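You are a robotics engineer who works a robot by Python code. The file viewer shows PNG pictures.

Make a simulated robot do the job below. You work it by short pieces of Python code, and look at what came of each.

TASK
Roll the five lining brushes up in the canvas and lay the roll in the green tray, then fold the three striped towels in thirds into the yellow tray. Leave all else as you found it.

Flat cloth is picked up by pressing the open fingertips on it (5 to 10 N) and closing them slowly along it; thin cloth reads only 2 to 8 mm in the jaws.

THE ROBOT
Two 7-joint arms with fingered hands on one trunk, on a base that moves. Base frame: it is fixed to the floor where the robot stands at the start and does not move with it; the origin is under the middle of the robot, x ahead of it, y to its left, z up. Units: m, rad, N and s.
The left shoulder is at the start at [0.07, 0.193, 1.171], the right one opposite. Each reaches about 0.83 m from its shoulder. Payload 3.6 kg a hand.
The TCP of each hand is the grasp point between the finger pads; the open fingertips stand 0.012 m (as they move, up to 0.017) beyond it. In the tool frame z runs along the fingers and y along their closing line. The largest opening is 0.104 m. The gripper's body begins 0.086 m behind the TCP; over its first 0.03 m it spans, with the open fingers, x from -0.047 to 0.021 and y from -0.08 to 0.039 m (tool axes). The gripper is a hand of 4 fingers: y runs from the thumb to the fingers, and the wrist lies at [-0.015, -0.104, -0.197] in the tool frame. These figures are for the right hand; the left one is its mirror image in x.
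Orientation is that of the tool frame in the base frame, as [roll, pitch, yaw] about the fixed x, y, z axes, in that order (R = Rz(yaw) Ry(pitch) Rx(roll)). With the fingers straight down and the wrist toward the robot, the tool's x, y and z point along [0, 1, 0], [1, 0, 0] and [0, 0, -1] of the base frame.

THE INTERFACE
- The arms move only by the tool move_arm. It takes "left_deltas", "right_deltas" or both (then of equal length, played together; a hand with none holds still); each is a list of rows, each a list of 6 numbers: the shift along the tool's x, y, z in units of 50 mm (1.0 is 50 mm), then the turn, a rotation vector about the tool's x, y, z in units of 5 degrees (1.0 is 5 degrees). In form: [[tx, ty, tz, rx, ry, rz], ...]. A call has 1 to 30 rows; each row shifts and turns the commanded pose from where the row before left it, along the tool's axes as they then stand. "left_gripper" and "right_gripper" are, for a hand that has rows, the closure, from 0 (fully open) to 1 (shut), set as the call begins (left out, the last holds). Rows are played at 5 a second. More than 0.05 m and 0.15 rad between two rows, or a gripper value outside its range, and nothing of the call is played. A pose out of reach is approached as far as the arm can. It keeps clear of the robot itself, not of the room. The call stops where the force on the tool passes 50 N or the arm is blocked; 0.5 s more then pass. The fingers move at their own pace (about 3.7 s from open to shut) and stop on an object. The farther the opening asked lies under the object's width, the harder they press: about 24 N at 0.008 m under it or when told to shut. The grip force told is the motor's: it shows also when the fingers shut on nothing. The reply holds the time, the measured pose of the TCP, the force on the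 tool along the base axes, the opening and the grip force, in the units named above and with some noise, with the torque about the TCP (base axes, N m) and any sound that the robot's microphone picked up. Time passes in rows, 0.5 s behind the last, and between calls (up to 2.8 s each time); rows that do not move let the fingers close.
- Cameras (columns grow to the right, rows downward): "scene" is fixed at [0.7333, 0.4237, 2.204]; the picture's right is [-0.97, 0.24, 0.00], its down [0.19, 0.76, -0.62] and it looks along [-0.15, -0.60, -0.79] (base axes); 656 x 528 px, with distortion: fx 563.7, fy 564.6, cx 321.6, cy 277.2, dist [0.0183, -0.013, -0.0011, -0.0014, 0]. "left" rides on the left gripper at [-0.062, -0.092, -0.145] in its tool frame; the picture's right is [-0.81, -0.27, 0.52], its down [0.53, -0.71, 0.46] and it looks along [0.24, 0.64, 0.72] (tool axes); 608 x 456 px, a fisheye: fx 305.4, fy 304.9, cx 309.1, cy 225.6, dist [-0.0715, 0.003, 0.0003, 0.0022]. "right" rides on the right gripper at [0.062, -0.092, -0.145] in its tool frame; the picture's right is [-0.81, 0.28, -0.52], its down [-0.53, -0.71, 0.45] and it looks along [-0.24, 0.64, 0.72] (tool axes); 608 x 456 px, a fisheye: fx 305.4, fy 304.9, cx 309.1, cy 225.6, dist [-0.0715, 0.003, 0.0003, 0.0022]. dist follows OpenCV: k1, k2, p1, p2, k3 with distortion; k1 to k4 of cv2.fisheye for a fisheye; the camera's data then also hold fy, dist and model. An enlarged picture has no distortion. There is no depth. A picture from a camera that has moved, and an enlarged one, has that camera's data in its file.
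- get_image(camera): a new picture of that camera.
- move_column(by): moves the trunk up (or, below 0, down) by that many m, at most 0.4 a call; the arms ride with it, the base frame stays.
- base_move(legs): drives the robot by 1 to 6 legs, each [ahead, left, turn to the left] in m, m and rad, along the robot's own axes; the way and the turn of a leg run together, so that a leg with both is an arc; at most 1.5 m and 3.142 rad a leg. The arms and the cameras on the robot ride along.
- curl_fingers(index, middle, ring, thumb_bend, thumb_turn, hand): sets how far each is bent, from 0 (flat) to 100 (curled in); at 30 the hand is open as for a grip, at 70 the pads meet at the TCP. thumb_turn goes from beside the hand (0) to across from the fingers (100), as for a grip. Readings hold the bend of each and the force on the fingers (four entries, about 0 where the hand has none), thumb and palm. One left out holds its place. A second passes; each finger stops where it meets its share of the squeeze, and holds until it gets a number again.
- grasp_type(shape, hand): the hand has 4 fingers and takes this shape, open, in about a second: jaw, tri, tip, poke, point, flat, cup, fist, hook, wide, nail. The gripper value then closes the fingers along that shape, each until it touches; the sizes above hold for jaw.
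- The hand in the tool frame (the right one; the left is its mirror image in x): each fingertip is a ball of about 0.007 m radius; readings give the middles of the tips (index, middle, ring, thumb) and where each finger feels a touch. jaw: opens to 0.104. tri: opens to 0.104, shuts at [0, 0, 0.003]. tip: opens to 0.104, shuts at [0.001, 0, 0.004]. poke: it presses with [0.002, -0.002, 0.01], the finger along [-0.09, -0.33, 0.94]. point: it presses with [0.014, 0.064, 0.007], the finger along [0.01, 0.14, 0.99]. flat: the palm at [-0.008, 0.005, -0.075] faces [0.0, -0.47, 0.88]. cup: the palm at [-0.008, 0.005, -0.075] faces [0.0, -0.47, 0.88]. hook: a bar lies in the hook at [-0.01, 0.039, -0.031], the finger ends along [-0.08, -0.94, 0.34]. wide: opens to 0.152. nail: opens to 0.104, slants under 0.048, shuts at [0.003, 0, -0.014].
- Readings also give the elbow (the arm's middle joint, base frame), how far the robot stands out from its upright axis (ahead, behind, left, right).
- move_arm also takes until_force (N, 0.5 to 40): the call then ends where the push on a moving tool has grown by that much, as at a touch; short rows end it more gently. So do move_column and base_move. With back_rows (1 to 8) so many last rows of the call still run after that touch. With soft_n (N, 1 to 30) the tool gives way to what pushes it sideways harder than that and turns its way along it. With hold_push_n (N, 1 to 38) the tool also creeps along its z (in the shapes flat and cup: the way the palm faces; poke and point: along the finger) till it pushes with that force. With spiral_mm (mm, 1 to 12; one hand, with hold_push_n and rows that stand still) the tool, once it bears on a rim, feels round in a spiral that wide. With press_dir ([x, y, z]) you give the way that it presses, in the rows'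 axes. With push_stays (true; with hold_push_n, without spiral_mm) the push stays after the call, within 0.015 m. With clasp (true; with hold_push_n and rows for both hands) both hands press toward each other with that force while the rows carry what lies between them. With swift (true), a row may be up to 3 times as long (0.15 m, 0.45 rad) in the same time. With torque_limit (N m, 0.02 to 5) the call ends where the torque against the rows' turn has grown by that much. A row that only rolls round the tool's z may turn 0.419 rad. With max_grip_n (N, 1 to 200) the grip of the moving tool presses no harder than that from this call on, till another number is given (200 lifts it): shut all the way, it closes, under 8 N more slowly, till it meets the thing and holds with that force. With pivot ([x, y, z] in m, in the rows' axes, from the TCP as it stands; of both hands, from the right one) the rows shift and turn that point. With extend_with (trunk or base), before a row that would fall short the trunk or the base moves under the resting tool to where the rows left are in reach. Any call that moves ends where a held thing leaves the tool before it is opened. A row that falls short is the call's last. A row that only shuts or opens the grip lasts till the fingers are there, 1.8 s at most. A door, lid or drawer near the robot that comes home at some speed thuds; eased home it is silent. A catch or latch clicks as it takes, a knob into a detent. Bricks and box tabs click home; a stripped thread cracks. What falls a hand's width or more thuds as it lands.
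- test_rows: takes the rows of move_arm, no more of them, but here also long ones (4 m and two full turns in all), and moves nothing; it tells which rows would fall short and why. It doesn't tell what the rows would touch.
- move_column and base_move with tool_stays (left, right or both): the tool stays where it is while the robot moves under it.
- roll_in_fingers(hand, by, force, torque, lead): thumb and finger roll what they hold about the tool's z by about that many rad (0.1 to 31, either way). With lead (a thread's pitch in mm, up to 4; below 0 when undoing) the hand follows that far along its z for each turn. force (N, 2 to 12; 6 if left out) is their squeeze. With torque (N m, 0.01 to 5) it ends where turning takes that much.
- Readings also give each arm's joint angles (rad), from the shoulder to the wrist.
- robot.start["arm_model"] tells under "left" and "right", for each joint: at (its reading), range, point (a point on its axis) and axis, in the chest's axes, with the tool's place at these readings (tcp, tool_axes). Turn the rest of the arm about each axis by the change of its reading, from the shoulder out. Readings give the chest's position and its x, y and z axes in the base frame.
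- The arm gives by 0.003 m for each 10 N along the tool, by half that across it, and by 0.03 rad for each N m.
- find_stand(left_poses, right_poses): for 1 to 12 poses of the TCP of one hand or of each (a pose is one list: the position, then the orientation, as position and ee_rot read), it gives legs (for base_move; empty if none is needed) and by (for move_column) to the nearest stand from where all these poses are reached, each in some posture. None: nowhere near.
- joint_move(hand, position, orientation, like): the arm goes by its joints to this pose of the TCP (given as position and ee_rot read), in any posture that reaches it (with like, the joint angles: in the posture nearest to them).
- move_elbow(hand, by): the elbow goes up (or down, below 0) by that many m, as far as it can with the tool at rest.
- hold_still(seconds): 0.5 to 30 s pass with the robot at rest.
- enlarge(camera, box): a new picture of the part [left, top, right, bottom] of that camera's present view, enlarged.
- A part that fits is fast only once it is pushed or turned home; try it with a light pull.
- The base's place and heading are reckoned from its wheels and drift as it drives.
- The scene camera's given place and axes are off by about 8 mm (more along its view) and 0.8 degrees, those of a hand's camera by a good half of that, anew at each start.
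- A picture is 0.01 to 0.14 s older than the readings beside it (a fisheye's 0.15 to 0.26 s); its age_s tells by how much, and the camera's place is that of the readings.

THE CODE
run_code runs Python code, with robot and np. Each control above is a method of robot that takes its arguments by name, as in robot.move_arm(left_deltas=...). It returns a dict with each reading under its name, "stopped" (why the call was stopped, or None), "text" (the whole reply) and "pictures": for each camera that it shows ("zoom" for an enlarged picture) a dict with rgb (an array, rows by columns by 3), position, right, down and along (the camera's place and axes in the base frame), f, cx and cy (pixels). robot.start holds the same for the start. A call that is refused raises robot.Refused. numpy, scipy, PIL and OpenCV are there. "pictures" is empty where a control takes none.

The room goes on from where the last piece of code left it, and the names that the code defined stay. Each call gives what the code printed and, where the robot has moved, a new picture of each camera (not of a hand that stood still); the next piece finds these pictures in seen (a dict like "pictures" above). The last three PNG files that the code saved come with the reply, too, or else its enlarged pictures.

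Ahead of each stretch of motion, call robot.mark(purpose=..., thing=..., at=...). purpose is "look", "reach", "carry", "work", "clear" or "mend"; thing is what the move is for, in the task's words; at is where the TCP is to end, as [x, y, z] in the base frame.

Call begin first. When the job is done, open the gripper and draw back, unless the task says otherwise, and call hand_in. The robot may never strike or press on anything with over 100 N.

Request:
begin()

```text
The code runs in /workdir/runs/start0.
t: 0.0
left_position: [0.4202, -0.0013, 1.4044]
left_ee_rot: [3.142, 0.0, 1.571]
left_force: [0.0, 0.0, 0.0]
left_torque: [0.0, 0.0, 0.0]
left_width: 0.1036
left_grasp_force: 0.1
left_shape: jaw
left_bend: [30.0, 30.0, 30.0, 30.0, 97.0]
left_finger forces: [0.0, 0.0, 0.0, 0.0, 0.1, 0.1]
left_fingertips: [[-0.0058, 0.0574, 0.0025], [0.0113, 0.059, 0.003], [0.0278, 0.0597, -0.0002], [0.0, -0.0585, 0.0025]]
left_joint angles: [2.906, 0.195, -1.213, 1.206, -1.518, 2.011, -2.082]
left_elbow: [0.268, 0.226, 1.411]
right_position: [0.2882, -0.4473, 1.4222]
right_ee_rot: [3.142, 0.002, 1.571]
right_force: [0.0, 0.0, 0.0]
right_torque: [0.0, 0.0, 0.0]
right_width: 0.1036
right_grasp_force: 0.1
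right_shape: jaw
right_bend: [30.0, 30.0, 30.0, 30.0, 97.0]
right_finger forces: [0.0, 0.0, 0.0, 0.1, 0.1, 0.1]
right_fingertips: [[0.0065, 0.0586, 0.0038], [-0.0114, 0.0587, 0.0045], [-0.0275, 0.059, -0.0005], [-0.0002, -0.0586, 0.0019]]
right_joint angles: [0.871, 2.384, 0.22, 1.15, 2.34, -1.759, -0.141]
right_elbow: [0.01, -0.402, 1.396]
trunk travel left (down, up): [-0.404, 0.132]
robot x, y, heading: [-0.0003, 0.0019, -0.0]
stands out: [0.5, 0.26, 0.3, 0.52]
chest position: [0.0521, -0.0, 1.1802]
chest axes: [[0.8836, 0.0, -0.4683], [0.0, 1.0, 0.0], [0.4683, 0.0, 0.8836]]
at 0 s; pictures: scene, right, left
```

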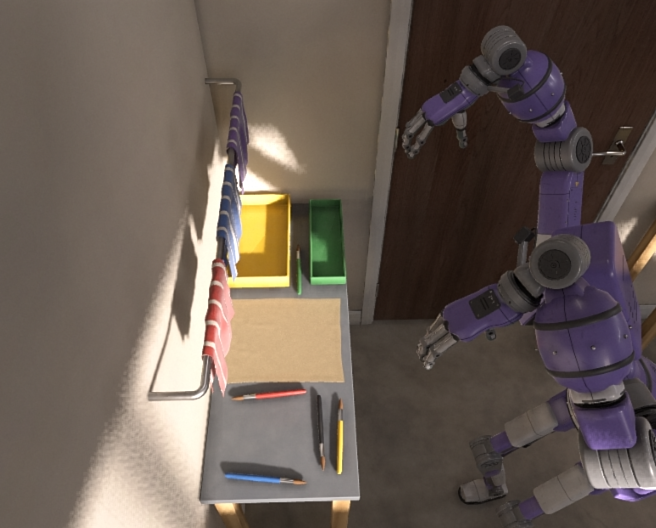

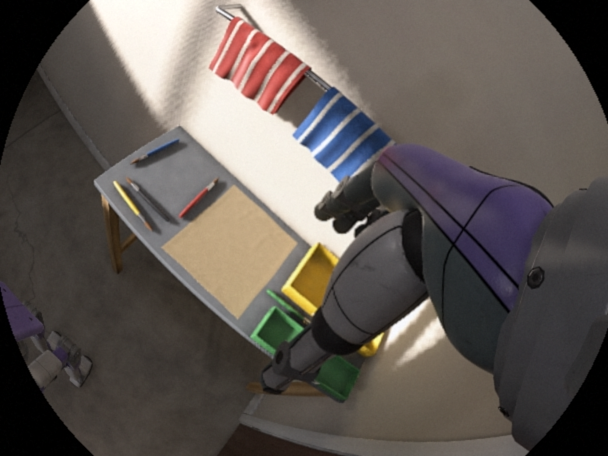

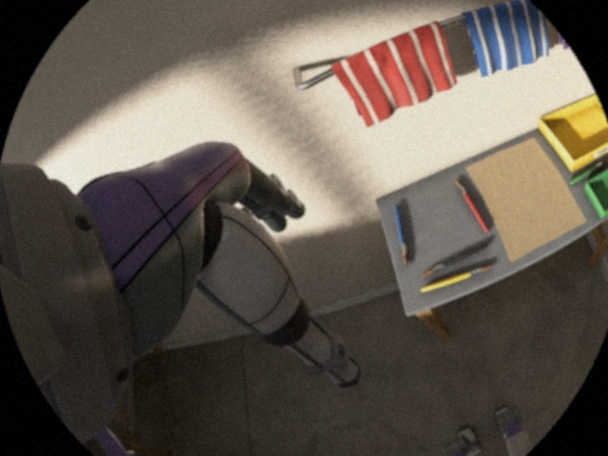

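```python
import numpy as np, json
s=robot.start
print(s.keys())
for k,v in s.items():
    if k not in('pictures','text'):
        print(k, v)
for c,p in s['pictures'].items():
    print(c,{k:(v if k!='rgb' else v.shape) for k,v in p.items()})
z1=robot.enlarge(camera='scene',box=[180,270,400,510])
z2=robot.enlarge(camera='scene',box=[180,170,380,330])
z3=robot.enlarge(camera='scene',box=[130,60,330,420])
print({k:(v if k!='rgb' else v.shape) for k,v in z1['pictures']['zoom'].items()})
```

```text
dict_keys(['stopped', 'text', 't', 'left_position', 'left_ee_rot', 'left_force', 'left_torque', 'left_width', 'left_grasp_force', 'left_shape', 'left_bend', 'left_finger forces', 'left_fingertips', 'left_joint angles', 'left_elbow', 'right_position', 'right_ee_rot', 'right_force', 'right_torque', 'right_width', 'right_grasp_force', 'right_shape', 'right_bend', 'right_finger forces', 'right_fingertips', 'right_joint angles', 'right_elbow', 'trunk travel left (down, up)', 'robot x, y, heading', 'stands out', 'chest position', 'chest axes', 'pictures', 'arm_model'])
stopped None
t 0.0
left_position [0.4202, -0.0013, 1.4044]
left_ee_rot [3.142, 0.0, 1.571]
left_force [0.0, 0.0, 0.0]
left_torque [0.0, 0.0, 0.0]
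left_width 0.1036
left_grasp_force 0.1
left_shape jaw
left_bend [30.0, 30.0, 30.0, 30.0, 97.0]
left_finger forces [0.0, 0.0, 0.0, 0.0, 0.1, 0.1]
left_fingertips [[-0.0058, 0.0574, 0.0025], [0.0113, 0.059, 0.003], [0.0278, 0.0597, -0.0002], [0.0, -0.0585, 0.0025]]
left_joint angles [2.906, 0.195, -1.213, 1.206, -1.518, 2.011, -2.082]
left_elbow [0.268, 0.226, 1.411]
right_position [0.2882, -0.4473, 1.4222]
right_ee_rot [3.142, 0.002, 1.571]
right_force [0.0, 0.0, 0.0]
right_torque [0.0, 0.0, 0.0]
right_width 0.1036
right_grasp_force 0.1
right_shape jaw
right_bend [30.0, 30.0, 30.0, 30.0, 97.0]
right_finger forces [0.0, 0.0, 0.0, 0.1, 0.1, 0.1]
right_fingertips [[0.0065, 0.0586, 0.0038], [-0.0114, 0.0587, 0.0045], [-0.0275, 0.059, -0.0005], [-0.0002, -0.0586, 0.0019]]
right_joint angles [0.871, 2.384, 0.22, 1.15, 2.34, -1.759, -0.141]
right_elbow [0.01, -0.402, 1.396]
trunk travel left (down, up) [-0.404, 0.132]
robot x, y, heading [-0.0003, 0.0019, -0.0]
stands out [0.5, 0.26, 0.3, 0.52]
chest position [0.0521, -0.0, 1.1802]
chest axes [[0.8836, 0.0, -0.4683], [0.0, 1.0, 0.0], [0.4683, 0.0, 0.8836]]
arm_model {'left': {'at': [2.90528, 0.19478, -1.21231, 1.20637, -1.51809, 2.01027, -2.08165], 'range': [[-1.15192, 2.96706], [-0.40143, 2.56563], [-2.56563, 2.56563], [0.03491, 2.51327], [-2.86234, 2.86234], [-2.00713, 2.00713], [-3.00197, 3.00197]], 'point': [[0.02, 0.1246, 0.0], [0.02, 0.1926, 0.0], [0.0415, 0.2107, 0.0893], [0.0829, 0.2262, 0.3051], [0.0741, 0.1683, 0.382], [0.0355, 0.0137, 0.4958], [0.0853, 0.0137, 0.4725]], 'axis': [[0.0, -1.0, 0.0], [-0.9722, 0.0, 0.2341], [-0.2296, -0.1935, -0.9538], [0.9263, -0.3443, -0.1532], [0.1973, 0.7894, -0.5813], [0.3694, 0.4894, 0.7899], [-0.9057, -0.0004, 0.4238]], 'slides': [False, False, False, False, False, False, False], 'tcp':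 [0.2201, -0.0013, 0.3705], 'tool_axes': [[-0.0006, 1.0, -0.0003], [0.8836, 0.0007, 0.4683], [0.4683, 0.0, -0.8836]]}, 'right': {'at': [0.87022, 2.38412, 0.22044, 1.14947, 2.33996, -1.75947, -0.14102], 'range': [[-1.15192, 2.96706], [-0.40143, 2.56563], [-2.56563, 2.56563], [0.03491, 2.51327], [-2.86234, 2.86234], [-2.00713, 2.00713], [-3.00197, 3.00197]], 'point': [[0.02, -0.1246, 0.0], [0.02, -0.1926, 0.0], [-0.032, -0.2569, 0.0438], [-0.1383, -0.4024, 0.1707], [-0.1369, -0.4351, 0.2616], [-0.0895, -0.4617, 0.4498], [-0.0397, -0.4619, 0.4265]], 'axis': [[0.0, -1.0, 0.0], [-0.6447, 0.0, -0.7645], [-0.5554, -0.6871, 0.4684], [-0.6535, 0.7089, 0.2651], [0.2421, -0.1361, 0.9607], [-0.0607, -0.9903, -0.125], [0.9058, -0.002, -0.4238]], 'slides': [False, False, False, False, False, False, False], 'tcp': [0.0952, -0.4473, 0.3244], 'tool_axes': [[0.0012, 1.0, -0.0023], [0.8836, 0.0001, 0.4683], [0.4683, -0.0026, -0.8836]]}}
scene {'position': array([0.7333, 0.4237, 2.204 ]), 'right': array([-0.9707,  0.2402,  0.    ]), 'down': array([ 0.189 ,  0.764 , -0.6169]), 'along': array([-0.1482, -0.5988, -0.7871]), 'f': 563.7, 'cx': 321.6, 'cy': 277.2, 'fy': 564.6, 'dist': array([ 0.0183, -0.013 , -0.0011, -0.0014,  0.    ]), 'model': 'radial', 'age_s': 0.093, 'rgb': (528, 656, 3)}
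right {'position': array([ 0.1968, -0.3853,  1.5672]), 'right': array([ 0.2738, -0.8093,  0.5196]), 'down': array([-0.7136, -0.5332, -0.4543]), 'along': array([ 0.6448, -0.2465, -0.7236]), 'f': 305.4, 'cx': 309.1, 'cy': 225.6, 'fy': 304.9, 'dist': array([-0.0715,  0.003 ,  0.0003,  0.0022]), 'model': 'fisheye', 'age_s': 0.176, 'rgb': (456, 608, 3)}
left {'position': array([ 0.3299, -0.0634,  1.5498]), 'right': array([-0.2754, -0.8101, -0.5175]), 'down': array([-0.7128,  0.5333, -0.4555]), 'along': array([ 0.645 ,  0.2434, -0.7243]), 'f': 305.4, 'cx': 309.1, 'cy': 225.6, 'fy': 304.9, 'dist': array([-0.0715,  0.003 ,  0.0003,  0.0022]), 'model': 'fisheye', 'age_s': 0.192, 'rgb': (456, 608, 3)}
{'position': array([0.7333, 0.4237, 2.204 ]), 'right': array([-0.9707,  0.2402,  0.    ]), 'down': array([ 0.189 ,  0.764 , -0.6169]), 'along': array([-0.1482, -0.5988, -0.7871]), 'f': 1242.2, 'cx': 397.2, 'cy': 15.7, 'age_s': 0.093, 'rgb': (527, 656, 3)}
at 0 s; pictures: 002_zoom.png, 003_zoom.png, 004_zoom.png
```

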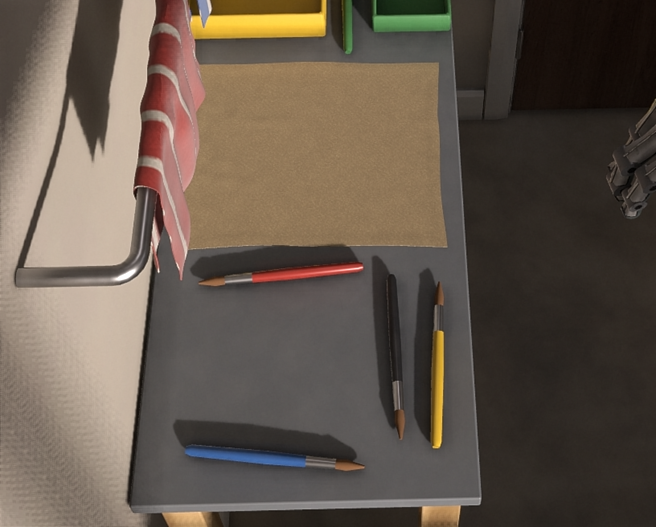

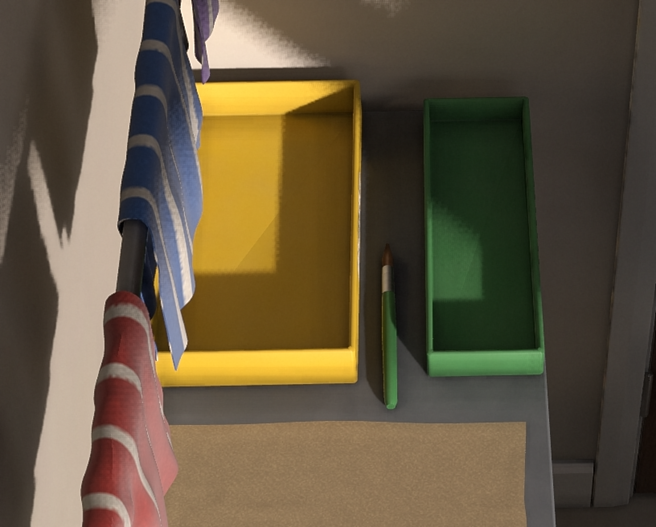

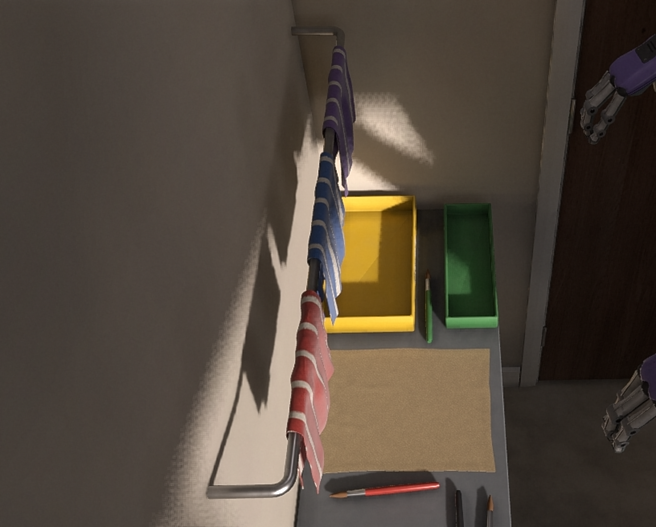

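```python
from PIL import Image
import cv2
P0={c:p for c,p in robot.start['pictures'].items()}
S1=z1['pictures']['zoom'];S2=z2['pictures']['zoom'];S3=z3['pictures']['zoom']
zr1=robot.enlarge(camera='right',box=[80,110,330,330])['pictures']['zoom']
zr2=robot.enlarge(camera='right',box=[190,0,420,200])['pictures']['zoom']
zl1=robot.enlarge(camera='left',box=[360,90,608,330])['pictures']['zoom']
for z in (zr1,zr2,zl1): print({k:(v if k!='rgb' else v.shape) for k,v in z.items()})
```

```text
{'position': array([ 0.1968, -0.3853,  1.5672]), 'right': array([ 0.2738, -0.8093,  0.5196]), 'down': array([-0.7136, -0.5332, -0.4543]), 'along': array([ 0.6448, -0.2465, -0.7236]), 'f': 519.5, 'cx': 570.0, 'cy': 320.1, 'age_s': 0.176, 'rgb': (608, 608, 3)}
{'position': array([ 0.1968, -0.3853,  1.5672]), 'right': array([ 0.2738, -0.8093,  0.5196]), 'down': array([-0.7136, -0.5332, -0.4543]), 'along': array([ 0.6448, -0.2465, -0.7236]), 'f': 558.4, 'cx': 316.9, 'cy': 628.0, 'age_s': 0.176, 'rgb': (608, 608, 3)}
{'position': array([ 0.3299, -0.0634,  1.5498]), 'right': array([-0.2754, -0.8101, -0.5175]), 'down': array([-0.7128,  0.5333, -0.4555]), 'along': array([ 0.645 ,  0.2434, -0.7243]), 'f': 141.7, 'cx': 303.8, 'cy': 303.8, 'age_s': 0.192, 'rgb': (608, 608, 3)}
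at 0 s; pictures: 005_zoom.png, 006_zoom.png, 007_zoom.png
```

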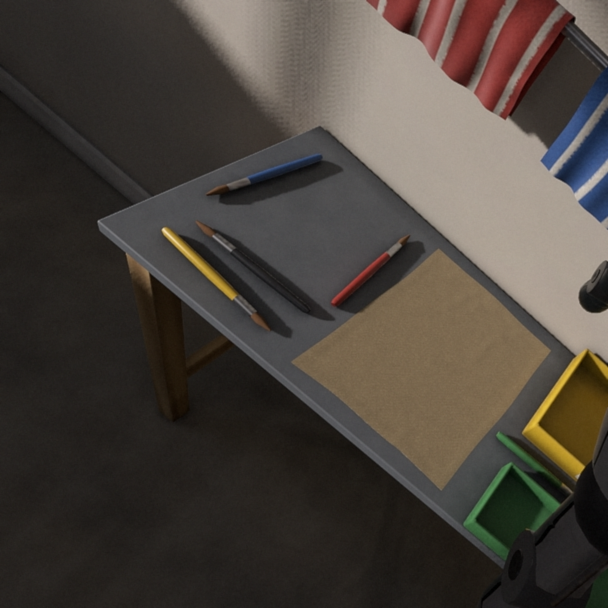

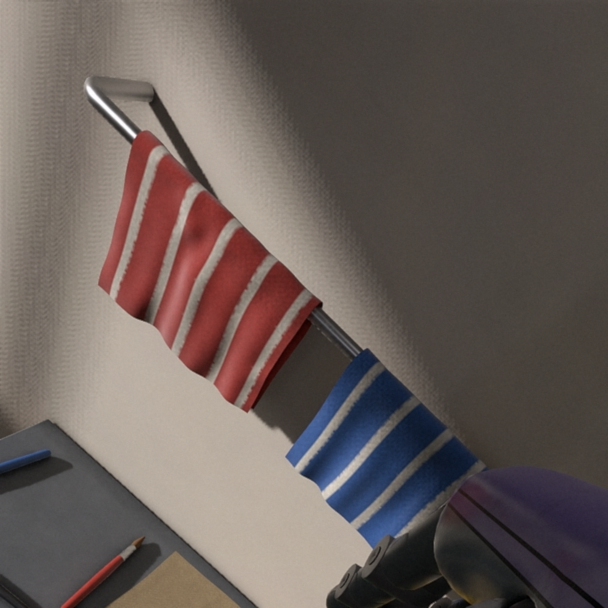

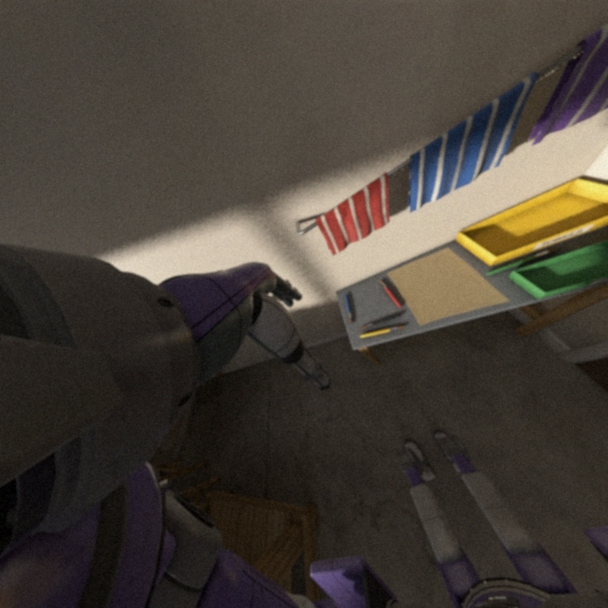

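```python
from scipy.spatial.transform import Rotation as Rot
np.set_printoptions(precision=4,suppress=True,linewidth=160)
def ray(p,u,v):
    f=p['f'];fy=p.get('fy',f)
    m=p.get('model')
    if m is None:
        x=(u-p['cx'])/f;y=(v-p['cy'])/fy
    else:
        K=np.array([[f,0,p['cx']],[0,fy,p['cy']],[0,0,1.]])
        pt=np.array([[[u,v]]],float)
        if m=='fisheye': x,y=cv2.fisheye.undistortPoints(pt,K,np.array(p['dist'],float)).ravel()
        else: x,y=cv2.undistortPoints(pt,K,np.array(p['dist'],float)).ravel()
    d=x*np.array(p['right'])+y*np.array(p['down'])+np.array(p['along'])
    return np.array(p['position'],float),d/np.linalg.norm(d)
def proj(p,X):
    X=np.atleast_2d(np.array(X,float))-np.array(p['position'])
    c=np.stack([X@np.array(p['right']),X@np.array(p['down']),X@np.array(p['along'])],1)
    f=p['f'];fy=p.get('fy',f);m=p.get('model')
    K=np.array([[f,0,p['cx']],[0,fy,p['cy']],[0,0,1.]])
    if m is None: return np.stack([f*c[:,0]/c[:,2]+p['cx'],fy*c[:,1]/c[:,2]+p['cy']],1)
    if m=='fisheye': return cv2.fisheye.projectPoints(c[:,None,:],np.zeros(3),np.zeros(3),K,np.array(p['dist'],float))[0][:,0]
    return cv2.projectPoints(c,np.zeros(3),np.zeros(3),K,np.array(p['dist'],float))[0][:,0]
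def onz(p,u,v,z):
    o,d=ray(p,u,v);return o+d*(z-o[2])/d[2]
def onx(p,u,v,x):
    o,d=ray(p,u,v);return o+d*(x-o[0])/d[0]
def tri(*obs):
    A=np.zeros((3,3));b=np.zeros(3);rs=[]
    for p,u,v in obs:
        o,d=ray(p,u,v);M=np.eye(3)-np.outer(d,d);A+=M;b+=M@o;rs.append((o,M))
    X=np.linalg.solve(A,b)
    return X,[round(float(np.linalg.norm(M@(X-o))),4) for o,M in rs]
L0=P0['left']
pts={'tableNL':[(S1,481,498),(zr1,98,221),(L0,408,312)],
'tableFL':[(S1,129,506),(zr1,320,127),(L0,377,200)],
'canvNL':[(S1,447,246),(zr1,293,363),(L0,510,261)],
'canvNR':[(S1,438,63),(zr1,441,488),(L0,586,221)],
'redtip':[(S1,198,284),(zr1,410,235)],
'redend':[(S1,363,267),(zr1,333,303)],
'bluetip':[(S1,366,467),(zr1,206,194)],
'blueend':[(S1,186,451),(zr1,322,158)],
'yeltip':[(S1,440,281),(zr1,271,331)],
'yelend':[(S1,436,447),(zr1,164,230)],
'blktip':[(S1,401,439),(zr1,196,222)],
'blkend':[(S1,391,275),(zr1,311,311)],
'grnend':[(S2,391,407),(zr1,498,434)],
'railcorner':[(S1,135,275),(zr2,90,85)],
'railwall':[(S1,18,277),(zr2,153,92)],
'redtop L':[(S1,146,187),(zr2,140,134)],
'redtop R':[(S2,122,294),(zr2,319,302)],
'bluetop L':[(S2,133,220),(zr2,365,351)],
'redlow L':[(S1,182,279),(zr2,99,285)],
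'bluelow L':[(S2,177,367),(zr2,286,457)],
}
for k,o in pts.items(): print(k,*tri(*o))
```

```text
tableNL [0.5553 0.0257 0.8097] [0.0158, 0.009, 0.0078]
tableFL [ 0.9243 -0.0551  0.8069] [0.0083, 0.0106, 0.004]
canvNL [ 0.512  -0.2725  0.8169] [0.0147, 0.0112, 0.0109]
canvNR [ 0.4505 -0.5358  0.8276] [0.012, 0.0106, 0.011]
redtip [ 0.8119 -0.2953  0.8213] [0.0103, 0.0103]
redend [ 0.6145 -0.2678  0.8241] [0.0112, 0.0112]
bluetip [ 0.6665 -0.0334  0.818 ] [0.0121, 0.0121]
blueend [ 0.8558 -0.1007  0.8135] [0.011, 0.011]
yeltip [ 0.5286 -0.2279  0.8216] [0.0114, 0.0114]
yelend [ 0.5849 -0.0362  0.8143] [0.011, 0.011]
blktip [ 0.6205 -0.0543  0.8151] [0.011, 0.011]
blkend [ 0.5846 -0.2505  0.8227] [0.0122, 0.0122]
grnend [ 0.5597 -0.5838  0.8324] [0.0091, 0.0091]
railcorner [ 0.8327 -0.0653  1.306 ] [0.0089, 0.0089]
railwall [ 0.9221 -0.0856  1.3061] [0.0085, 0.0085]
redtop L [ 0.8109 -0.1333  1.3136] [0.0036, 0.0036]
redtop R [ 0.7636 -0.3494  1.3206] [0.0041, 0.0041]
bluetop L [ 0.7485 -0.4105  1.3195] [0.0039, 0.0039]
redlow L [ 0.8066 -0.1298  1.1566] [0.0081, 0.0081]
bluelow L [ 0.7404 -0.406   1.1694] [0.0056, 0.0056]
at 0 s; pictures: none, as the robot has not moved
```

```python
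from PIL import ImageDraw
def pose(r,h): return np.array(r[h+'_position'],float),Rot.from_euler('xyz',r[h+'_ee_rot']).as_matrix()
def tips(r,h):
    p,R=pose(r,h);return p+np.array(r[h+'_fingertips'])@R.T
def draw(p,X=None,name='o.png',scale=1,lines=None,col=(255,0,0),gain=1.0):
    im=Image.fromarray(np.clip(p['rgb'].astype(float)*gain,0,255).astype(np.uint8))
    if scale!=1: im=im.resize((int(im.width*scale),int(im.height*scale)),Image.BICUBIC)
    d=ImageDraw.Draw(im)
    if X is not None:
        for i,(u,v) in enumerate((proj(p,X)+0.5)*scale-0.5):
            d.ellipse([u-2,v-2,u+2,v+2],outline=col);d.text((u+3,v+3),str(i),fill=col)
    if lines is not None:
        for ln in lines:
            q=(proj(p,ln)+0.5)*scale-0.5
            d.line([tuple(a) for a in q],fill=(0,255,255))
    im.save(name);return im
ZH1=robot.enlarge(camera='scene',box=[395,295,495,375])['pictures']['zoom']
ZH2=robot.enlarge(camera='scene',box=[385,85,485,165])['pictures']['zoom']
draw(ZH1,tips(s,'left'),'a.png',gain=1.6);draw(ZH2,tips(s,'right'),'b.png',gain=1.6)
print(proj(ZH1,tips(s,'left')),proj(ZH2,tips(s,'right')))
```

```text
[[ 95.355  353.2064]
 [112.024  413.5266]
 [133.6759 464.8604]
 [534.8381 277.4937]] [[103.8338 486.7692]
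 [ 85.4762 453.2692]
 [ 70.4232 410.1154]
 [437.3784 412.4901]]
at 0 s; pictures: a.png, b.png
```

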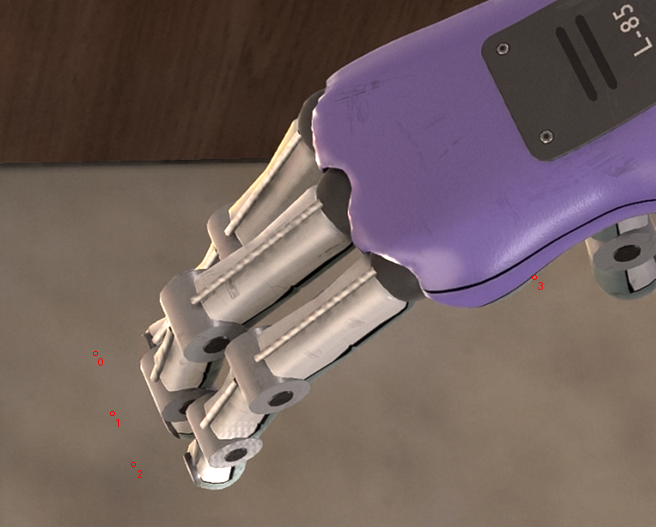

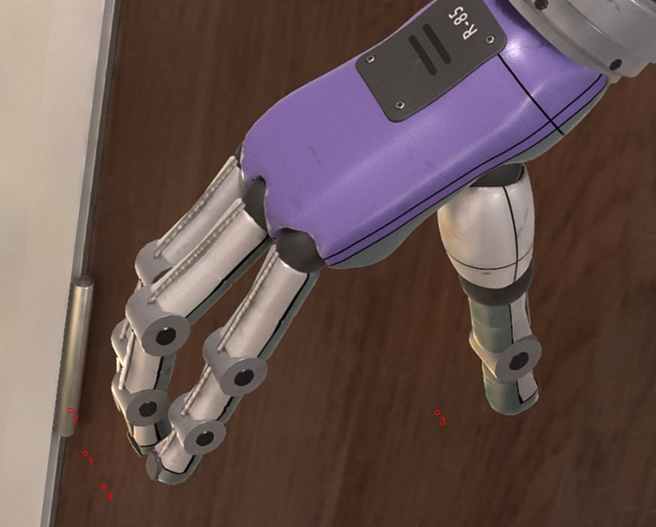

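```python
ZR3=robot.enlarge(camera='right',box=[220,170,420,420])['pictures']['zoom']
ZL3=robot.enlarge(camera='left',box=[220,170,420,420])['pictures']['zoom']
draw(ZR3,tips(s,'right'),'a.png',gain=2.2);draw(ZL3,tips(s,'left'),'b.png',gain=2.2)
print(proj(ZR3,tips(s,'right')),proj(ZL3,tips(s,'left')))
ZL4=robot.enlarge(camera='left',box=[370,130,560,330])['pictures']['zoom']
draw(ZL4,None,'c.png',gain=1.3)
print({k:(v if k!='rgb' else v.shape) for k,v in ZL4.items()})
```

```text
[[296.5218  88.7687]
 [333.5345 115.2463]
 [374.9327 131.3002]
 [202.8111 431.9519]] [[246.4614  93.8839]
 [209.7261 116.3042]
 [170.1726 134.3628]
 [345.4175 437.4497]]
{'position': array([ 0.3299, -0.0634,  1.5498]), 'right': array([-0.2754, -0.8101, -0.5175]), 'down': array([-0.7128,  0.5333, -0.4555]), 'along': array([ 0.645 ,  0.2434, -0.7243]), 'f': 563.2, 'cx': -114.2, 'cy': 289.1, 'age_s': 0.192, 'rgb': (608, 608, 3)}
at 0 s; pictures: a.png, b.png, c.png
```

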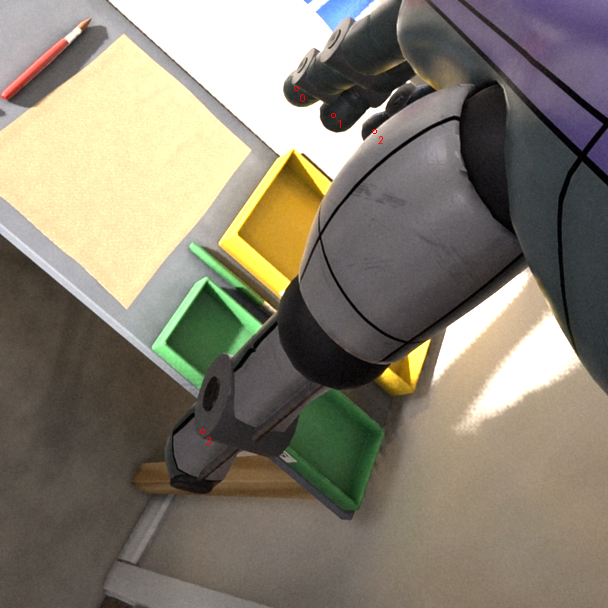

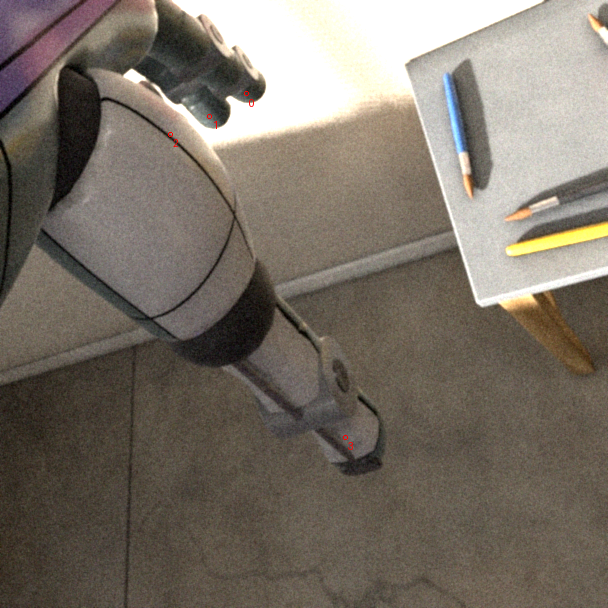

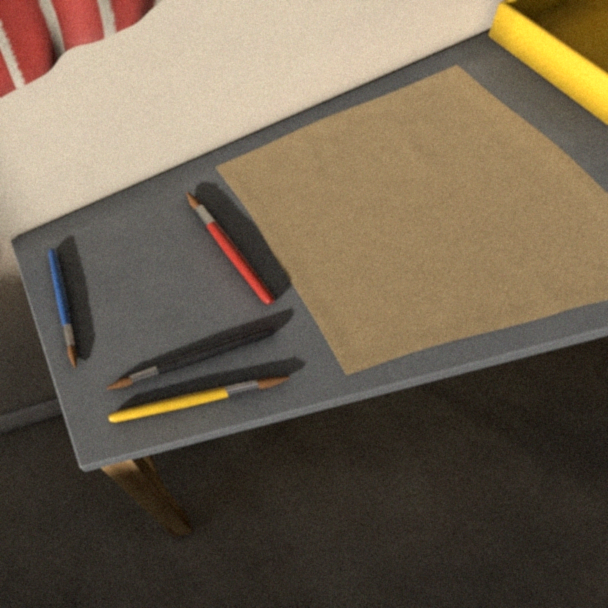

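```python
from scipy.optimize import least_squares
CAL={'scene':np.zeros(6),'left':np.zeros(6),'right':np.zeros(6)}
def cor(p,c,cal=None):
    e=(cal or CAL)[c]
    A=np.stack([p['right'],p['down'],p['along']],1).astype(float)
    U,_,Vt=np.linalg.svd(A);A=U@Vt
    B=A@Rot.from_rotvec(e[:3]).as_matrix()
    q=dict(p);q['position']=np.array(p['position'])+A@e[3:];q['right'],q['down'],q['along']=B.T
    return q
sc=lambda p,u,v:('scene',p,u,v);rc=lambda p,u,v:('right',p,u,v);lc=lambda p,u,v:('left',p,u,v)
OBS={'tableNL':[sc(S1,481,498),rc(zr1,98,221),lc(ZL4,82,466)],
'tableFL':[sc(S1,129,506),rc(zr1,320,127),lc(ZL4,11,238)],
'canvNL':[sc(S1,447,246),rc(zr1,293,363),lc(ZL4,346,374)],
'canvNR':[sc(S1,438,63),rc(zr1,441,488),rc(ZR3,127,309)],
'canvFL':[rc(zr1,439,250),lc(ZL4,216,166)],
'canvFR':[rc(zr1,551,351),lc(ZL4,456,66)],
'redtip':[sc(S1,198,284),rc(zr1,410,235),lc(ZL4,188,192)],
'redend':[sc(S1,363,267),rc(zr1,333,303),lc(ZL4,271,302)],
'bluetip':[sc(S1,366,467),rc(zr1,206,194),lc(ZL4,75,368)],
'blueend':[sc(S1,186,451),rc(zr1,322,158),lc(ZL4,51,250)],
'yeltip':[sc(S1,440,281),rc(zr1,271,331),lc(ZL4,289,379)],
'yelend':[sc(S1,436,447),rc(zr1,164,230),lc(ZL4,110,419)],
'blktip':[sc(S1,401,439),rc(zr1,196,222),lc(ZL4,108,388)],
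'blkend':[sc(S1,391,275),rc(zr1,311,311)],
'grnend':[sc(S2,391,407),rc(zr1,498,434)],
'railcorner':[sc(S1,133,274),rc(zr2,91,86)],
'railwall':[sc(S1,18,277),rc(zr2,153,92)],
'redlowL':[sc(S1,182,279),rc(zr2,99,285)],
'bluelowL':[sc(S2,177,367),rc(zr2,286,457)],
'gtNL':[sc(S2,543,349),rc(zr1,464,523)],
'gtFL':[sc(S2,427,351),rc(zr1,509,462)],
'gtNR':[sc(S2,529,97),rc(ZR3,360,512)],
'gtFR':[sc(S2,424,99),rc(ZR3,384,430)],
'ytNL':[sc(S2,358,348),rc(zr1,523,430)],
}
tl,tr=tips(s,'left'),tips(s,'right')
KN=[(sc(ZH1,218,467),tl[2],5),(sc(ZH1,624,273),tl[3],6),(sc(ZH2,172,464),tr[0],5),(sc(ZH2,511,391),tr[3],6),(sc(ZH2,153,432),tr[1],6),
(rc(ZR3,300,90),tr[0],3),(rc(ZR3,337,114),tr[1],3),(lc(ZL3,248,85),tl[0],3),(lc(ZL3,211,110),tl[1],3)]
names=list(OBS)
X0=np.array([tri(*[(p,u,v) for c,p,u,v in OBS[n]])[0] for n in names])
flat=['tableNL','tableFL','canvNL','canvNR','canvFL','canvFR']
br=['redend','blueend','yelend','blkend','grnend']
def res(x):
    cal={'scene':x[:6],'left':x[6:12],'right':x[12:18]};zt=x[18];X=x[19:].reshape(-1,3)
    r=[x[:3]/0.01,x[3:6]/0.007,x[6:9]/0.006,x[9:12]/0.004,x[12:15]/0.006,x[15:18]/0.004]
    for n,Xi in zip(names,X):
        for c,p,u,v in OBS[n]: r.append((proj(cor(p,c,cal),Xi)[0]-[u,v])/1.2)
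        if n in flat: r.append([(Xi[2]-zt-(0.002 if 'canv' in n else 0))/0.0015])
        if n in br: r.append([(Xi[2]-zt-0.006)/0.002])
    for (c,p,u,v),Xi,sg in KN: r.append((proj(cor(p,c,cal),Xi)[0]-[u,v])/sg)
    return np.concatenate([np.ravel(a) for a in r])
sol=least_squares(res,np.r_[np.zeros(18),0.81,X0.ravel()],loss='soft_l1',x_scale=0.01)
x=sol.x;print(sol.cost,len(sol.fun),np.abs(sol.fun).max())
CAL={'scene':x[:6],'left':x[6:12],'right':x[12:18]};print(CAL,x[18])
cov=np.linalg.inv(sol.jac.T@sol.jac);print('sd z',np.sqrt(cov[18,18]),np.sqrt(np.diag(cov))[19:22])
W=dict(zip(names,x[19:].reshape(-1,3)))
for n in names: print(n,W[n])
```

```text
37.222314946273336 165 9.643365970603858
{'scene': array([-0.0047, -0.0074,  0.0001, -0.0116, -0.0023,  0.0105]), 'left': array([ 0.0068,  0.0063, -0.0013, -0.0018,  0.0039, -0.0007]), 'right': array([ 0.0025, -0.0063, -0.002 , -0.0001,  0.0006,  0.0026])} 0.7991883847715258
sd z 0.005156239082882517 [0.0036 0.0027 0.0052]
tableNL [0.5627 0.027  0.7988]
tableFL [ 0.9385 -0.055   0.7993]
canvNL [ 0.5206 -0.2757  0.8007]
canvNR [ 0.46   -0.549   0.8011]
canvFL [ 0.8446 -0.3504  0.801 ]
canvFR [ 0.784  -0.6246  0.801 ]
redtip [ 0.8283 -0.2957  0.8074]
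redend [ 0.6291 -0.2702  0.8063]
bluetip [ 0.6786 -0.032   0.8086]
blueend [ 0.8699 -0.0978  0.8051]
yeltip [ 0.5419 -0.228   0.8071]
yelend [ 0.5965 -0.0353  0.8052]
blktip [ 0.6328 -0.0536  0.8056]
blkend [ 0.599  -0.2514  0.8061]
grnend [ 0.5774 -0.5929  0.8057]
railcorner [ 0.8464 -0.0635  1.3032]
railwall [ 0.9344 -0.0824  1.3037]
redlowL [ 0.8203 -0.1277  1.1514]
bluelowL [ 0.7583 -0.4075  1.1591]
gtNL [ 0.428  -0.6028  0.8341]
gtFL [ 0.5343 -0.6234  0.8382]
gtNR [ 0.3555 -0.931   0.8338]
gtFR [ 0.4632 -0.9503  0.8373]
ytNL [ 0.5968 -0.636   0.8463]
at 0 s; pictures: none, as the robot has not moved
```

```python
ZT=0.80
TH=np.radians(-12.4)
O=np.array([0.5627,0.027,0.0])
RT=Rot.from_euler('z',TH).as_matrix()
def T2B(X): return np.array(X,float)@RT.T+O
def B2T(X): return (np.array(X,float)-O)@RT
for n in names: print(n,B2T(W[n]))
def ortho(p,z,ur=(-0.05,0.45),vr=(0.05,-1.05),res=0.001,name=None,gain=1.0,grid=0.05,marks=None):
    us=np.arange(ur[1],ur[0],-res);vs=np.arange(vr[0],vr[1],-res)
    V,U=np.meshgrid(vs,us)
    X=T2B(np.stack([U.ravel(),V.ravel(),np.full(U.size,z)],1))
    q=proj(p,X).astype(np.float32).reshape(U.shape+(2,))
    behind=((X-p['position'])@p['along']<0.01).reshape(U.shape);q[behind]=-10
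    im=cv2.remap(p['rgb'],q[...,0],q[...,1],cv2.INTER_CUBIC)
    im=Image.fromarray(np.clip(im*float(gain),0,255).astype(np.uint8))
    raw=np.array(im)
    d=ImageDraw.Draw(im,'RGBA')
    if grid:
        for u in np.arange(np.ceil(ur[0]/grid)*grid,ur[1],grid):
            y=(ur[1]-u)/res;d.line([(0,y),(im.width,y)],fill=(0,255,255,60));d.text((2,y-10),'%.2f'%u,fill=(0,255,255,255))
        for v in np.arange(np.floor(vr[0]/grid)*grid,vr[1],-grid):
            xx=(vr[0]-v)/res;d.line([(xx,0),(xx,im.height)],fill=(0,255,255,60));d.text((xx+2,2),'%.2f'%v,fill=(0,255,255,255))
    if marks is not None:
        for m in marks:
            xx=(vr[0]-m[1])/res;y=(ur[1]-m[0])/res;d.ellipse([xx-3,y-3,xx+3,y+3],outline=(255,0,255,255))
    if name: im.save(name)
    return raw
def zoom(cam,box): return cor(robot.enlarge(camera=cam,box=box)['pictures']['zoom'],cam)
ZA=zoom('scene',[170,180,400,510])
ortho(ZA,ZT,name='a.png',gain=1.3);
ortho(cor(S1,'scene'),ZT+0.006,ur=(-0.02,0.40),vr=(0.02,-0.42),res=0.0005,name='b.png',gain=1.4);
ZB=zoom('scene',[195,70,295,200]);draw(ZB,None,'c.png',gain=1.5)
```

```text
tableNL [0.     0.     0.7988]
tableFL [0.3847 0.0006 0.7993]
canvNL [ 0.0239 -0.3047  0.8007]
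canvNR [ 0.0234 -0.5846  0.8011]
canvFL [ 0.3564 -0.308   0.801 ]
canvFR [ 0.3561 -0.5889  0.801 ]
redtip [ 0.3287 -0.2581  0.8074]
redend [ 0.1287 -0.276   0.8063]
bluetip [ 0.1259 -0.0327  0.8086]
blueend [ 0.3268 -0.0559  0.8051]
yeltip [ 0.0344 -0.2535  0.8071]
yelend [ 0.0464 -0.0536  0.8052]
blktip [ 0.0857 -0.0636  0.8056]
blkend [ 0.0953 -0.2641  0.8061]
grnend [ 0.1475 -0.6023  0.8057]
railcorner [ 0.2965 -0.0274  1.3032]
railwall [ 0.3865 -0.027   1.3037]
redlowL [ 0.2848 -0.0958  1.1514]
bluelowL [ 0.2843 -0.3823  1.1591]
gtNL [ 0.0036 -0.644   0.8341]
gtFL [ 0.112  -0.6414  0.8382]
gtNR [ 0.0034 -0.9801  0.8338]
gtFR [ 0.1127 -0.9758  0.8373]
ytNL [ 0.1757 -0.6402  0.8463]
at 0 s; pictures: a.png, b.png, c.png
```

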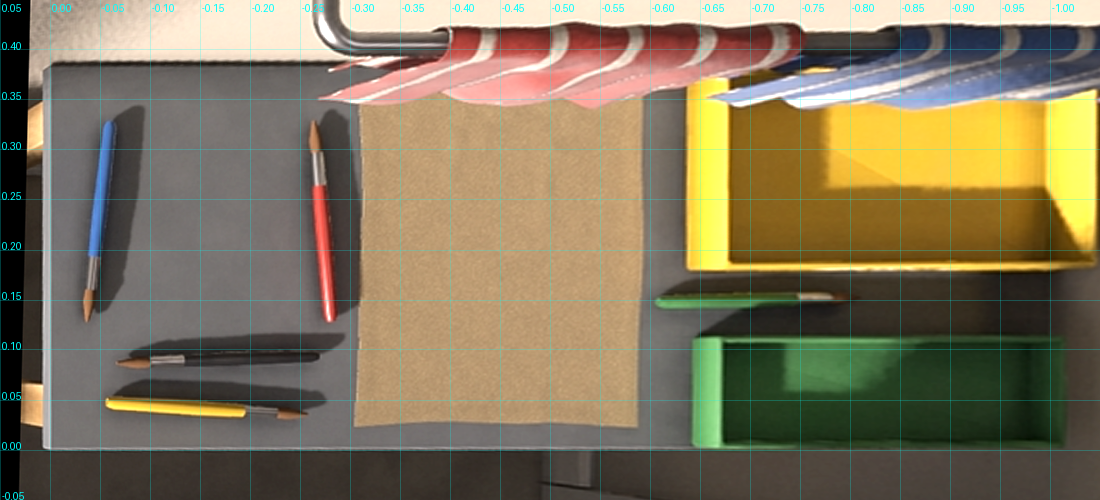

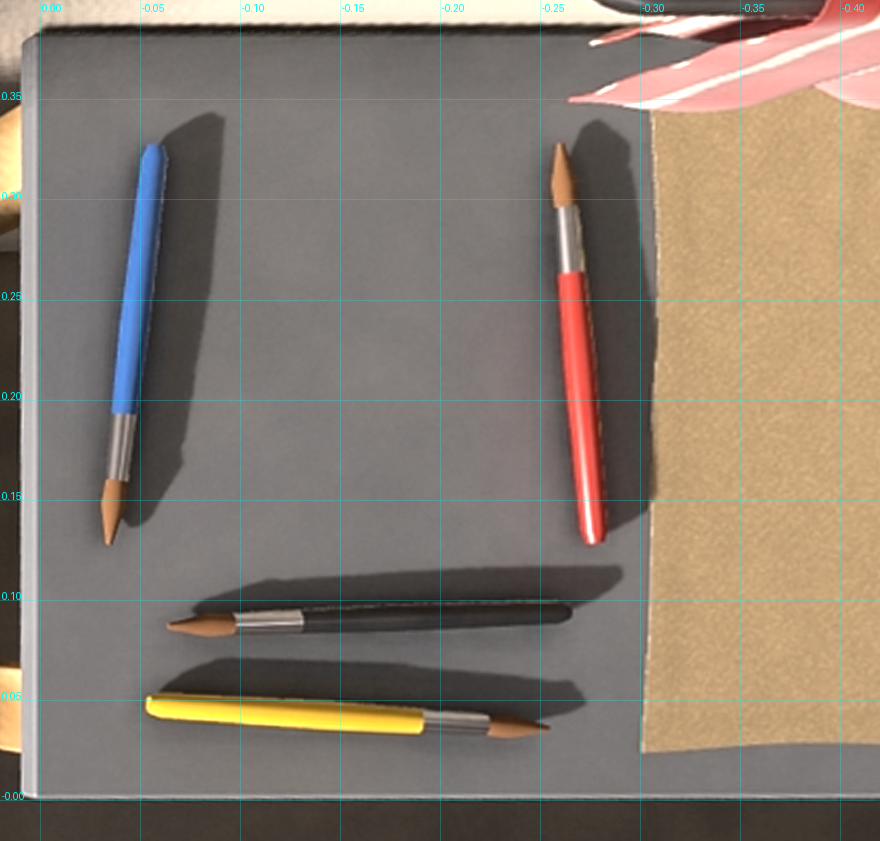

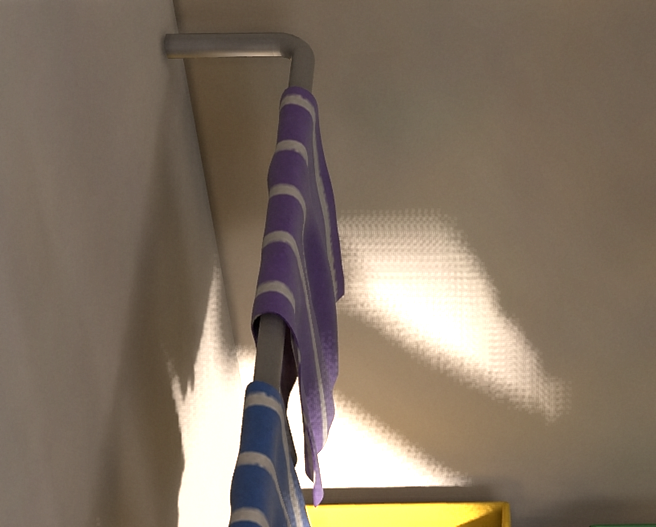

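```python
def onu(p,a,b,u):
    o,d=ray(p,a,b);o=B2T(o);d=d@RT;return o+d*(u-o[0])/d[0]
def onv(p,a,b,v):
    o,d=ray(p,a,b);o=B2T(o);d=d@RT;return o+d*(v-o[1])/d[1]
def oz(p,a,b,z): return B2T(onz(p,a,b,z))
cS1,cS2,cS3,cS0=[cor(a,'scene') for a in (S1,S2,S3,P0['scene'])]
for n,(p,a,b) in {'railR corner':(ZB,303,46),'railR wall':(ZB,168,46),'purple R':(ZB,300,97),'purple L':(ZB,272,330),'blue R':(ZB,264,393),'blue L':(cS2,132,230),'red R':(cS2,122,303),'red L':(cS1,146,194),'railL':(cS1,140,240)}.items():
    print(n,oz(p,a,b,1.3035))
print('purple low L',onv(ZB,318,505,-0.665),'purple low R',onv(ZB,343,296,-0.885))
print('red back low',onv(cS1,158,272,-0.096))
print('floor/wall',oz(cS1,485,118,0),oz(cS0,380,322,0),oz(cS0,500,322,0))
print('ytray',oz(cS2,358,348,0.846),oz(cS2,359,81,0.846),oz(cS2,356,382,0.80),oz(cS2,160,386,0.80),oz(cor(zr1,'right'),585,350,0.846),oz(cor(ZR3,'right'),293,150,0.846))
def wallview(p,u,vr=(0.05,-1.05),zr=(0.8,1.4),res=0.001,name=None,gain=1.0,grid=0.05):
    zs=np.arange(zr[1],zr[0],-res);vs=np.arange(vr[0],vr[1],-res)
    V,Z=np.meshgrid(vs,zs)
    X=T2B(np.stack([np.full(V.size,u),V.ravel(),Z.ravel()],1))
    q=proj(p,X).astype(np.float32).reshape(V.shape+(2,))
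    behind=((X-p['position'])@p['along']<0.01).reshape(V.shape);q[behind]=-10
    im=Image.fromarray(np.clip(cv2.remap(p['rgb'],q[...,0],q[...,1],cv2.INTER_CUBIC)*float(gain),0,255).astype(np.uint8))
    d=ImageDraw.Draw(im,'RGBA')
    for z in np.arange(np.ceil(zr[0]/grid)*grid,zr[1],grid):
        y=(zr[1]-z)/res;d.line([(0,y),(im.width,y)],fill=(0,255,255,60));d.text((2,y-10),'%.2f'%z,fill=(0,255,255,255))
    for v in np.arange(np.floor(vr[0]/grid)*grid,vr[1],-grid):
        xx=(vr[0]-v)/res;d.line([(xx,0),(xx,im.height)],fill=(0,255,255,60));d.text((xx+2,2),'%.2f'%v,fill=(0,255,255,255))
    im.save(name)
wallview(cor(zr2,'right'),0.286,name='a.png',zr=(1.05,1.4),vr=(0.05,-0.7),res=0.0007,gain=1.3)
ZC=zoom('scene',[400,330,656,528]);draw(ZC,None,'b.png',gain=1.7)
print('robot in table frame',B2T([0,0,0]),'wheel',oz(cS0,480,492,0.03))
for y in (0.1,-0.1): print(proj(cS0,[[0,y,0],[0.2,y,0],[0.4,y,0]]))
```

```text
railR corner [ 0.2947 -0.9615  1.3035]
railR wall [ 0.3858 -0.9643  1.3035]
purple R [ 0.2928 -0.9033  1.3035]
purple L [ 0.2933 -0.6687  1.3035]
blue R [ 0.2937 -0.6128  1.3035]
blue L [ 0.295  -0.3838  1.3035]
red R [ 0.2959 -0.3229  1.3035]
red L [ 0.2932 -0.0984  1.3035]
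railL [ 0.2937 -0.0565  1.3035]
purple low L [ 0.2819 -0.665   1.1637] purple low R [ 0.2795 -0.885   1.1543]
red back low [ 0.3047 -0.096   1.1668]
floor/wall [-0.1099 -1.0128  0.    ] [-0.1967 -1.0199  0.    ] [-0.7523 -1.0056  0.    ]
ytray [ 0.1762 -0.6412  0.846 ] [ 0.1799 -0.9946  0.846 ] [ 0.1804 -0.6365  0.8   ] [ 0.3652 -0.6366  0.8   ] [ 0.3773 -0.634   0.846 ] [ 0.3806 -0.6385  0.846 ]
robot in table frame [-0.5438 -0.1472  0.    ] wheel [-0.5025 -0.2339  0.03  ]
[[505.6667 546.9849]
 [453.292  561.5258]
 [399.4339 576.5227]]
[[482.9288 491.3824]
 [433.2442 504.3477]
 [382.2389 517.6986]]
at 0 s; pictures: a.png, b.png
```

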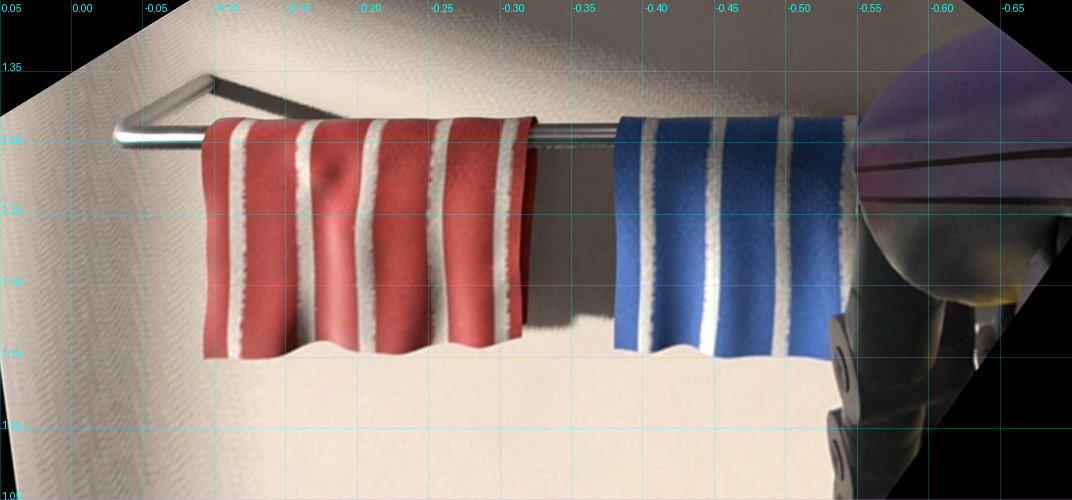

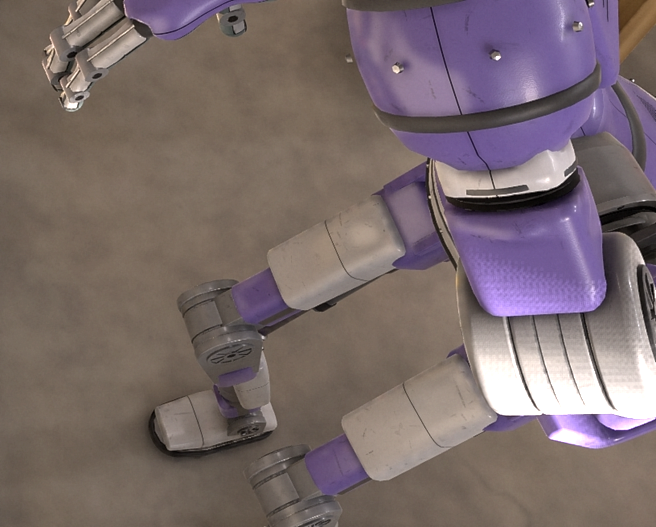

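```python
import time
AM=robot.start['arm_model']
def fk(h,q,full=False):
    m=AM[h];R=np.eye(3);t=np.zeros(3);P=[];A=[]
    for i in range(7):
        a=np.array(m['axis'][i]);a=a/np.linalg.norm(a);p=np.array(m['point'][i])
        P.append(R@p+t);A.append(R@a)
        Ri=Rot.from_rotvec(a*(q[i]-m['at'][i])).as_matrix()
        t=R@(p-Ri@p)+t;R=R@Ri
    T=np.array(m['tool_axes']).T
    out=(R@np.array(m['tcp'])+t,R@T)
    return out+(np.array(P),np.array(A)) if full else out
CH=np.array(s['chest axes']).T;CP=np.array(s['chest position'])
for h in('left','right'):
    p,R,P,A=fk(h,s[h+'_joint angles'],True)
    print(h,CH@p+CP,(CH@R).T.round(2).tolist());print(P@CH.T+CP)
    p,R,P,A=fk(h,np.zeros(7),True);print('zero',p,R.T.round(2).tolist());print(np.c_[P,A])
# finger outline of the right index in the tool frame
cZ=cor(ZH2,'scene');p,R=pose(s,'right')
def ontoolx(cam,a,b,p,R,x):
    o,d=ray(cam,a,b);o=(o-p)@R;d=d@R;return o+d*(x-o[0])/d[0]
for n,a,b,xx in [('tip',172,464,0.006),('DIP',205,439,0.019),('PIP',244,378,0.021),('MCP',298,250,0.014),('thumbtip',511,391,0),('thumbIP',518,361,0.012),('thumbMCP',498,288,0),('thumbbase',497,178,0)]:
    print(n,ontoolx(cZ,a,b,p,R,xx))
```

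```text
left [ 0.42   -0.001   1.4046] [[-0.0, 1.0, 0.0], [1.0, 0.0, 0.0], [0.0, 0.0, -1.0]]
[[0.0698 0.1246 1.1708]
 [0.0698 0.1926 1.1708]
 [0.1305 0.2107 1.2397]
 [0.2681 0.2263 1.4111]
 [0.2963 0.1684 1.4832]
 [0.3156 0.0138 1.6018]
 [0.3487 0.0139 1.5579]]
zero [-0.0153  0.1775 -0.8202] [[-0.0, 1.0, -0.0], [0.8, -0.0, -0.6], [-0.6, -0.0, -0.8]]
[[ 0.02    0.1246  0.      0.     -1.      0.    ]
 [ 0.02    0.1926  0.      1.      0.      0.    ]
 [ 0.02    0.1926 -0.0936 -0.0001  0.      1.    ]
 [ 0.0492  0.1926 -0.312   0.0001 -1.      0.0001]
 [ 0.02    0.1926 -0.4041 -0.0001  0.0001  1.    ]
 [ 0.02    0.1926 -0.5999  0.0001 -1.      0.0001]
 [ 0.02    0.1926 -0.6549  0.      0.0001  1.    ]]
right [ 0.2881 -0.4473  1.4223] [[-0.0, 1.0, -0.0], [1.0, 0.0, 0.0], [0.0, -0.0, -1.0]]
[[ 0.0698 -0.1246  1.1708]
 [ 0.0698 -0.1926  1.1708]
 [ 0.0443 -0.2569  1.2339]
 [ 0.0097 -0.4024  1.3957]
 [ 0.0535 -0.4351  1.4754]
 [ 0.1835 -0.4617  1.6195]
 [ 0.2166 -0.4619  1.5756]]
zero [-0.0153 -0.1775 -0.8204] [[0.0, 1.0, 0.0], [0.8, 0.0, -0.6], [-0.6, 0.0, -0.8]]
[[ 0.02   -0.1246  0.      0.     -1.      0.    ]
 [ 0.02   -0.1926  0.     -1.      0.      0.    ]
 [ 0.02   -0.1926 -0.0936  0.      0.     -1.    ]
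 [ 0.0491 -0.1925 -0.312   0.     -1.     -0.0001]
 [ 0.02   -0.1925 -0.4041 -0.0001  0.0001 -1.    ]
 [ 0.02   -0.1925 -0.6     0.     -1.     -0.0001]
 [ 0.02   -0.1925 -0.655  -0.0001  0.0001 -1.    ]]
tip [0.006  0.0591 0.0026]
DIP [ 0.019   0.0552 -0.0173]
PIP [ 0.021   0.0465 -0.041 ]
MCP [ 0.014   0.0325 -0.0809]
thumbtip [-0.     -0.0585  0.0013]
thumbIP [ 0.012  -0.0513 -0.0215]
thumbMCP [ 0.     -0.0453 -0.0419]
thumbbase [ 0.     -0.0364 -0.0845]
at 0 s; pictures: none, as the robot has not moved
```

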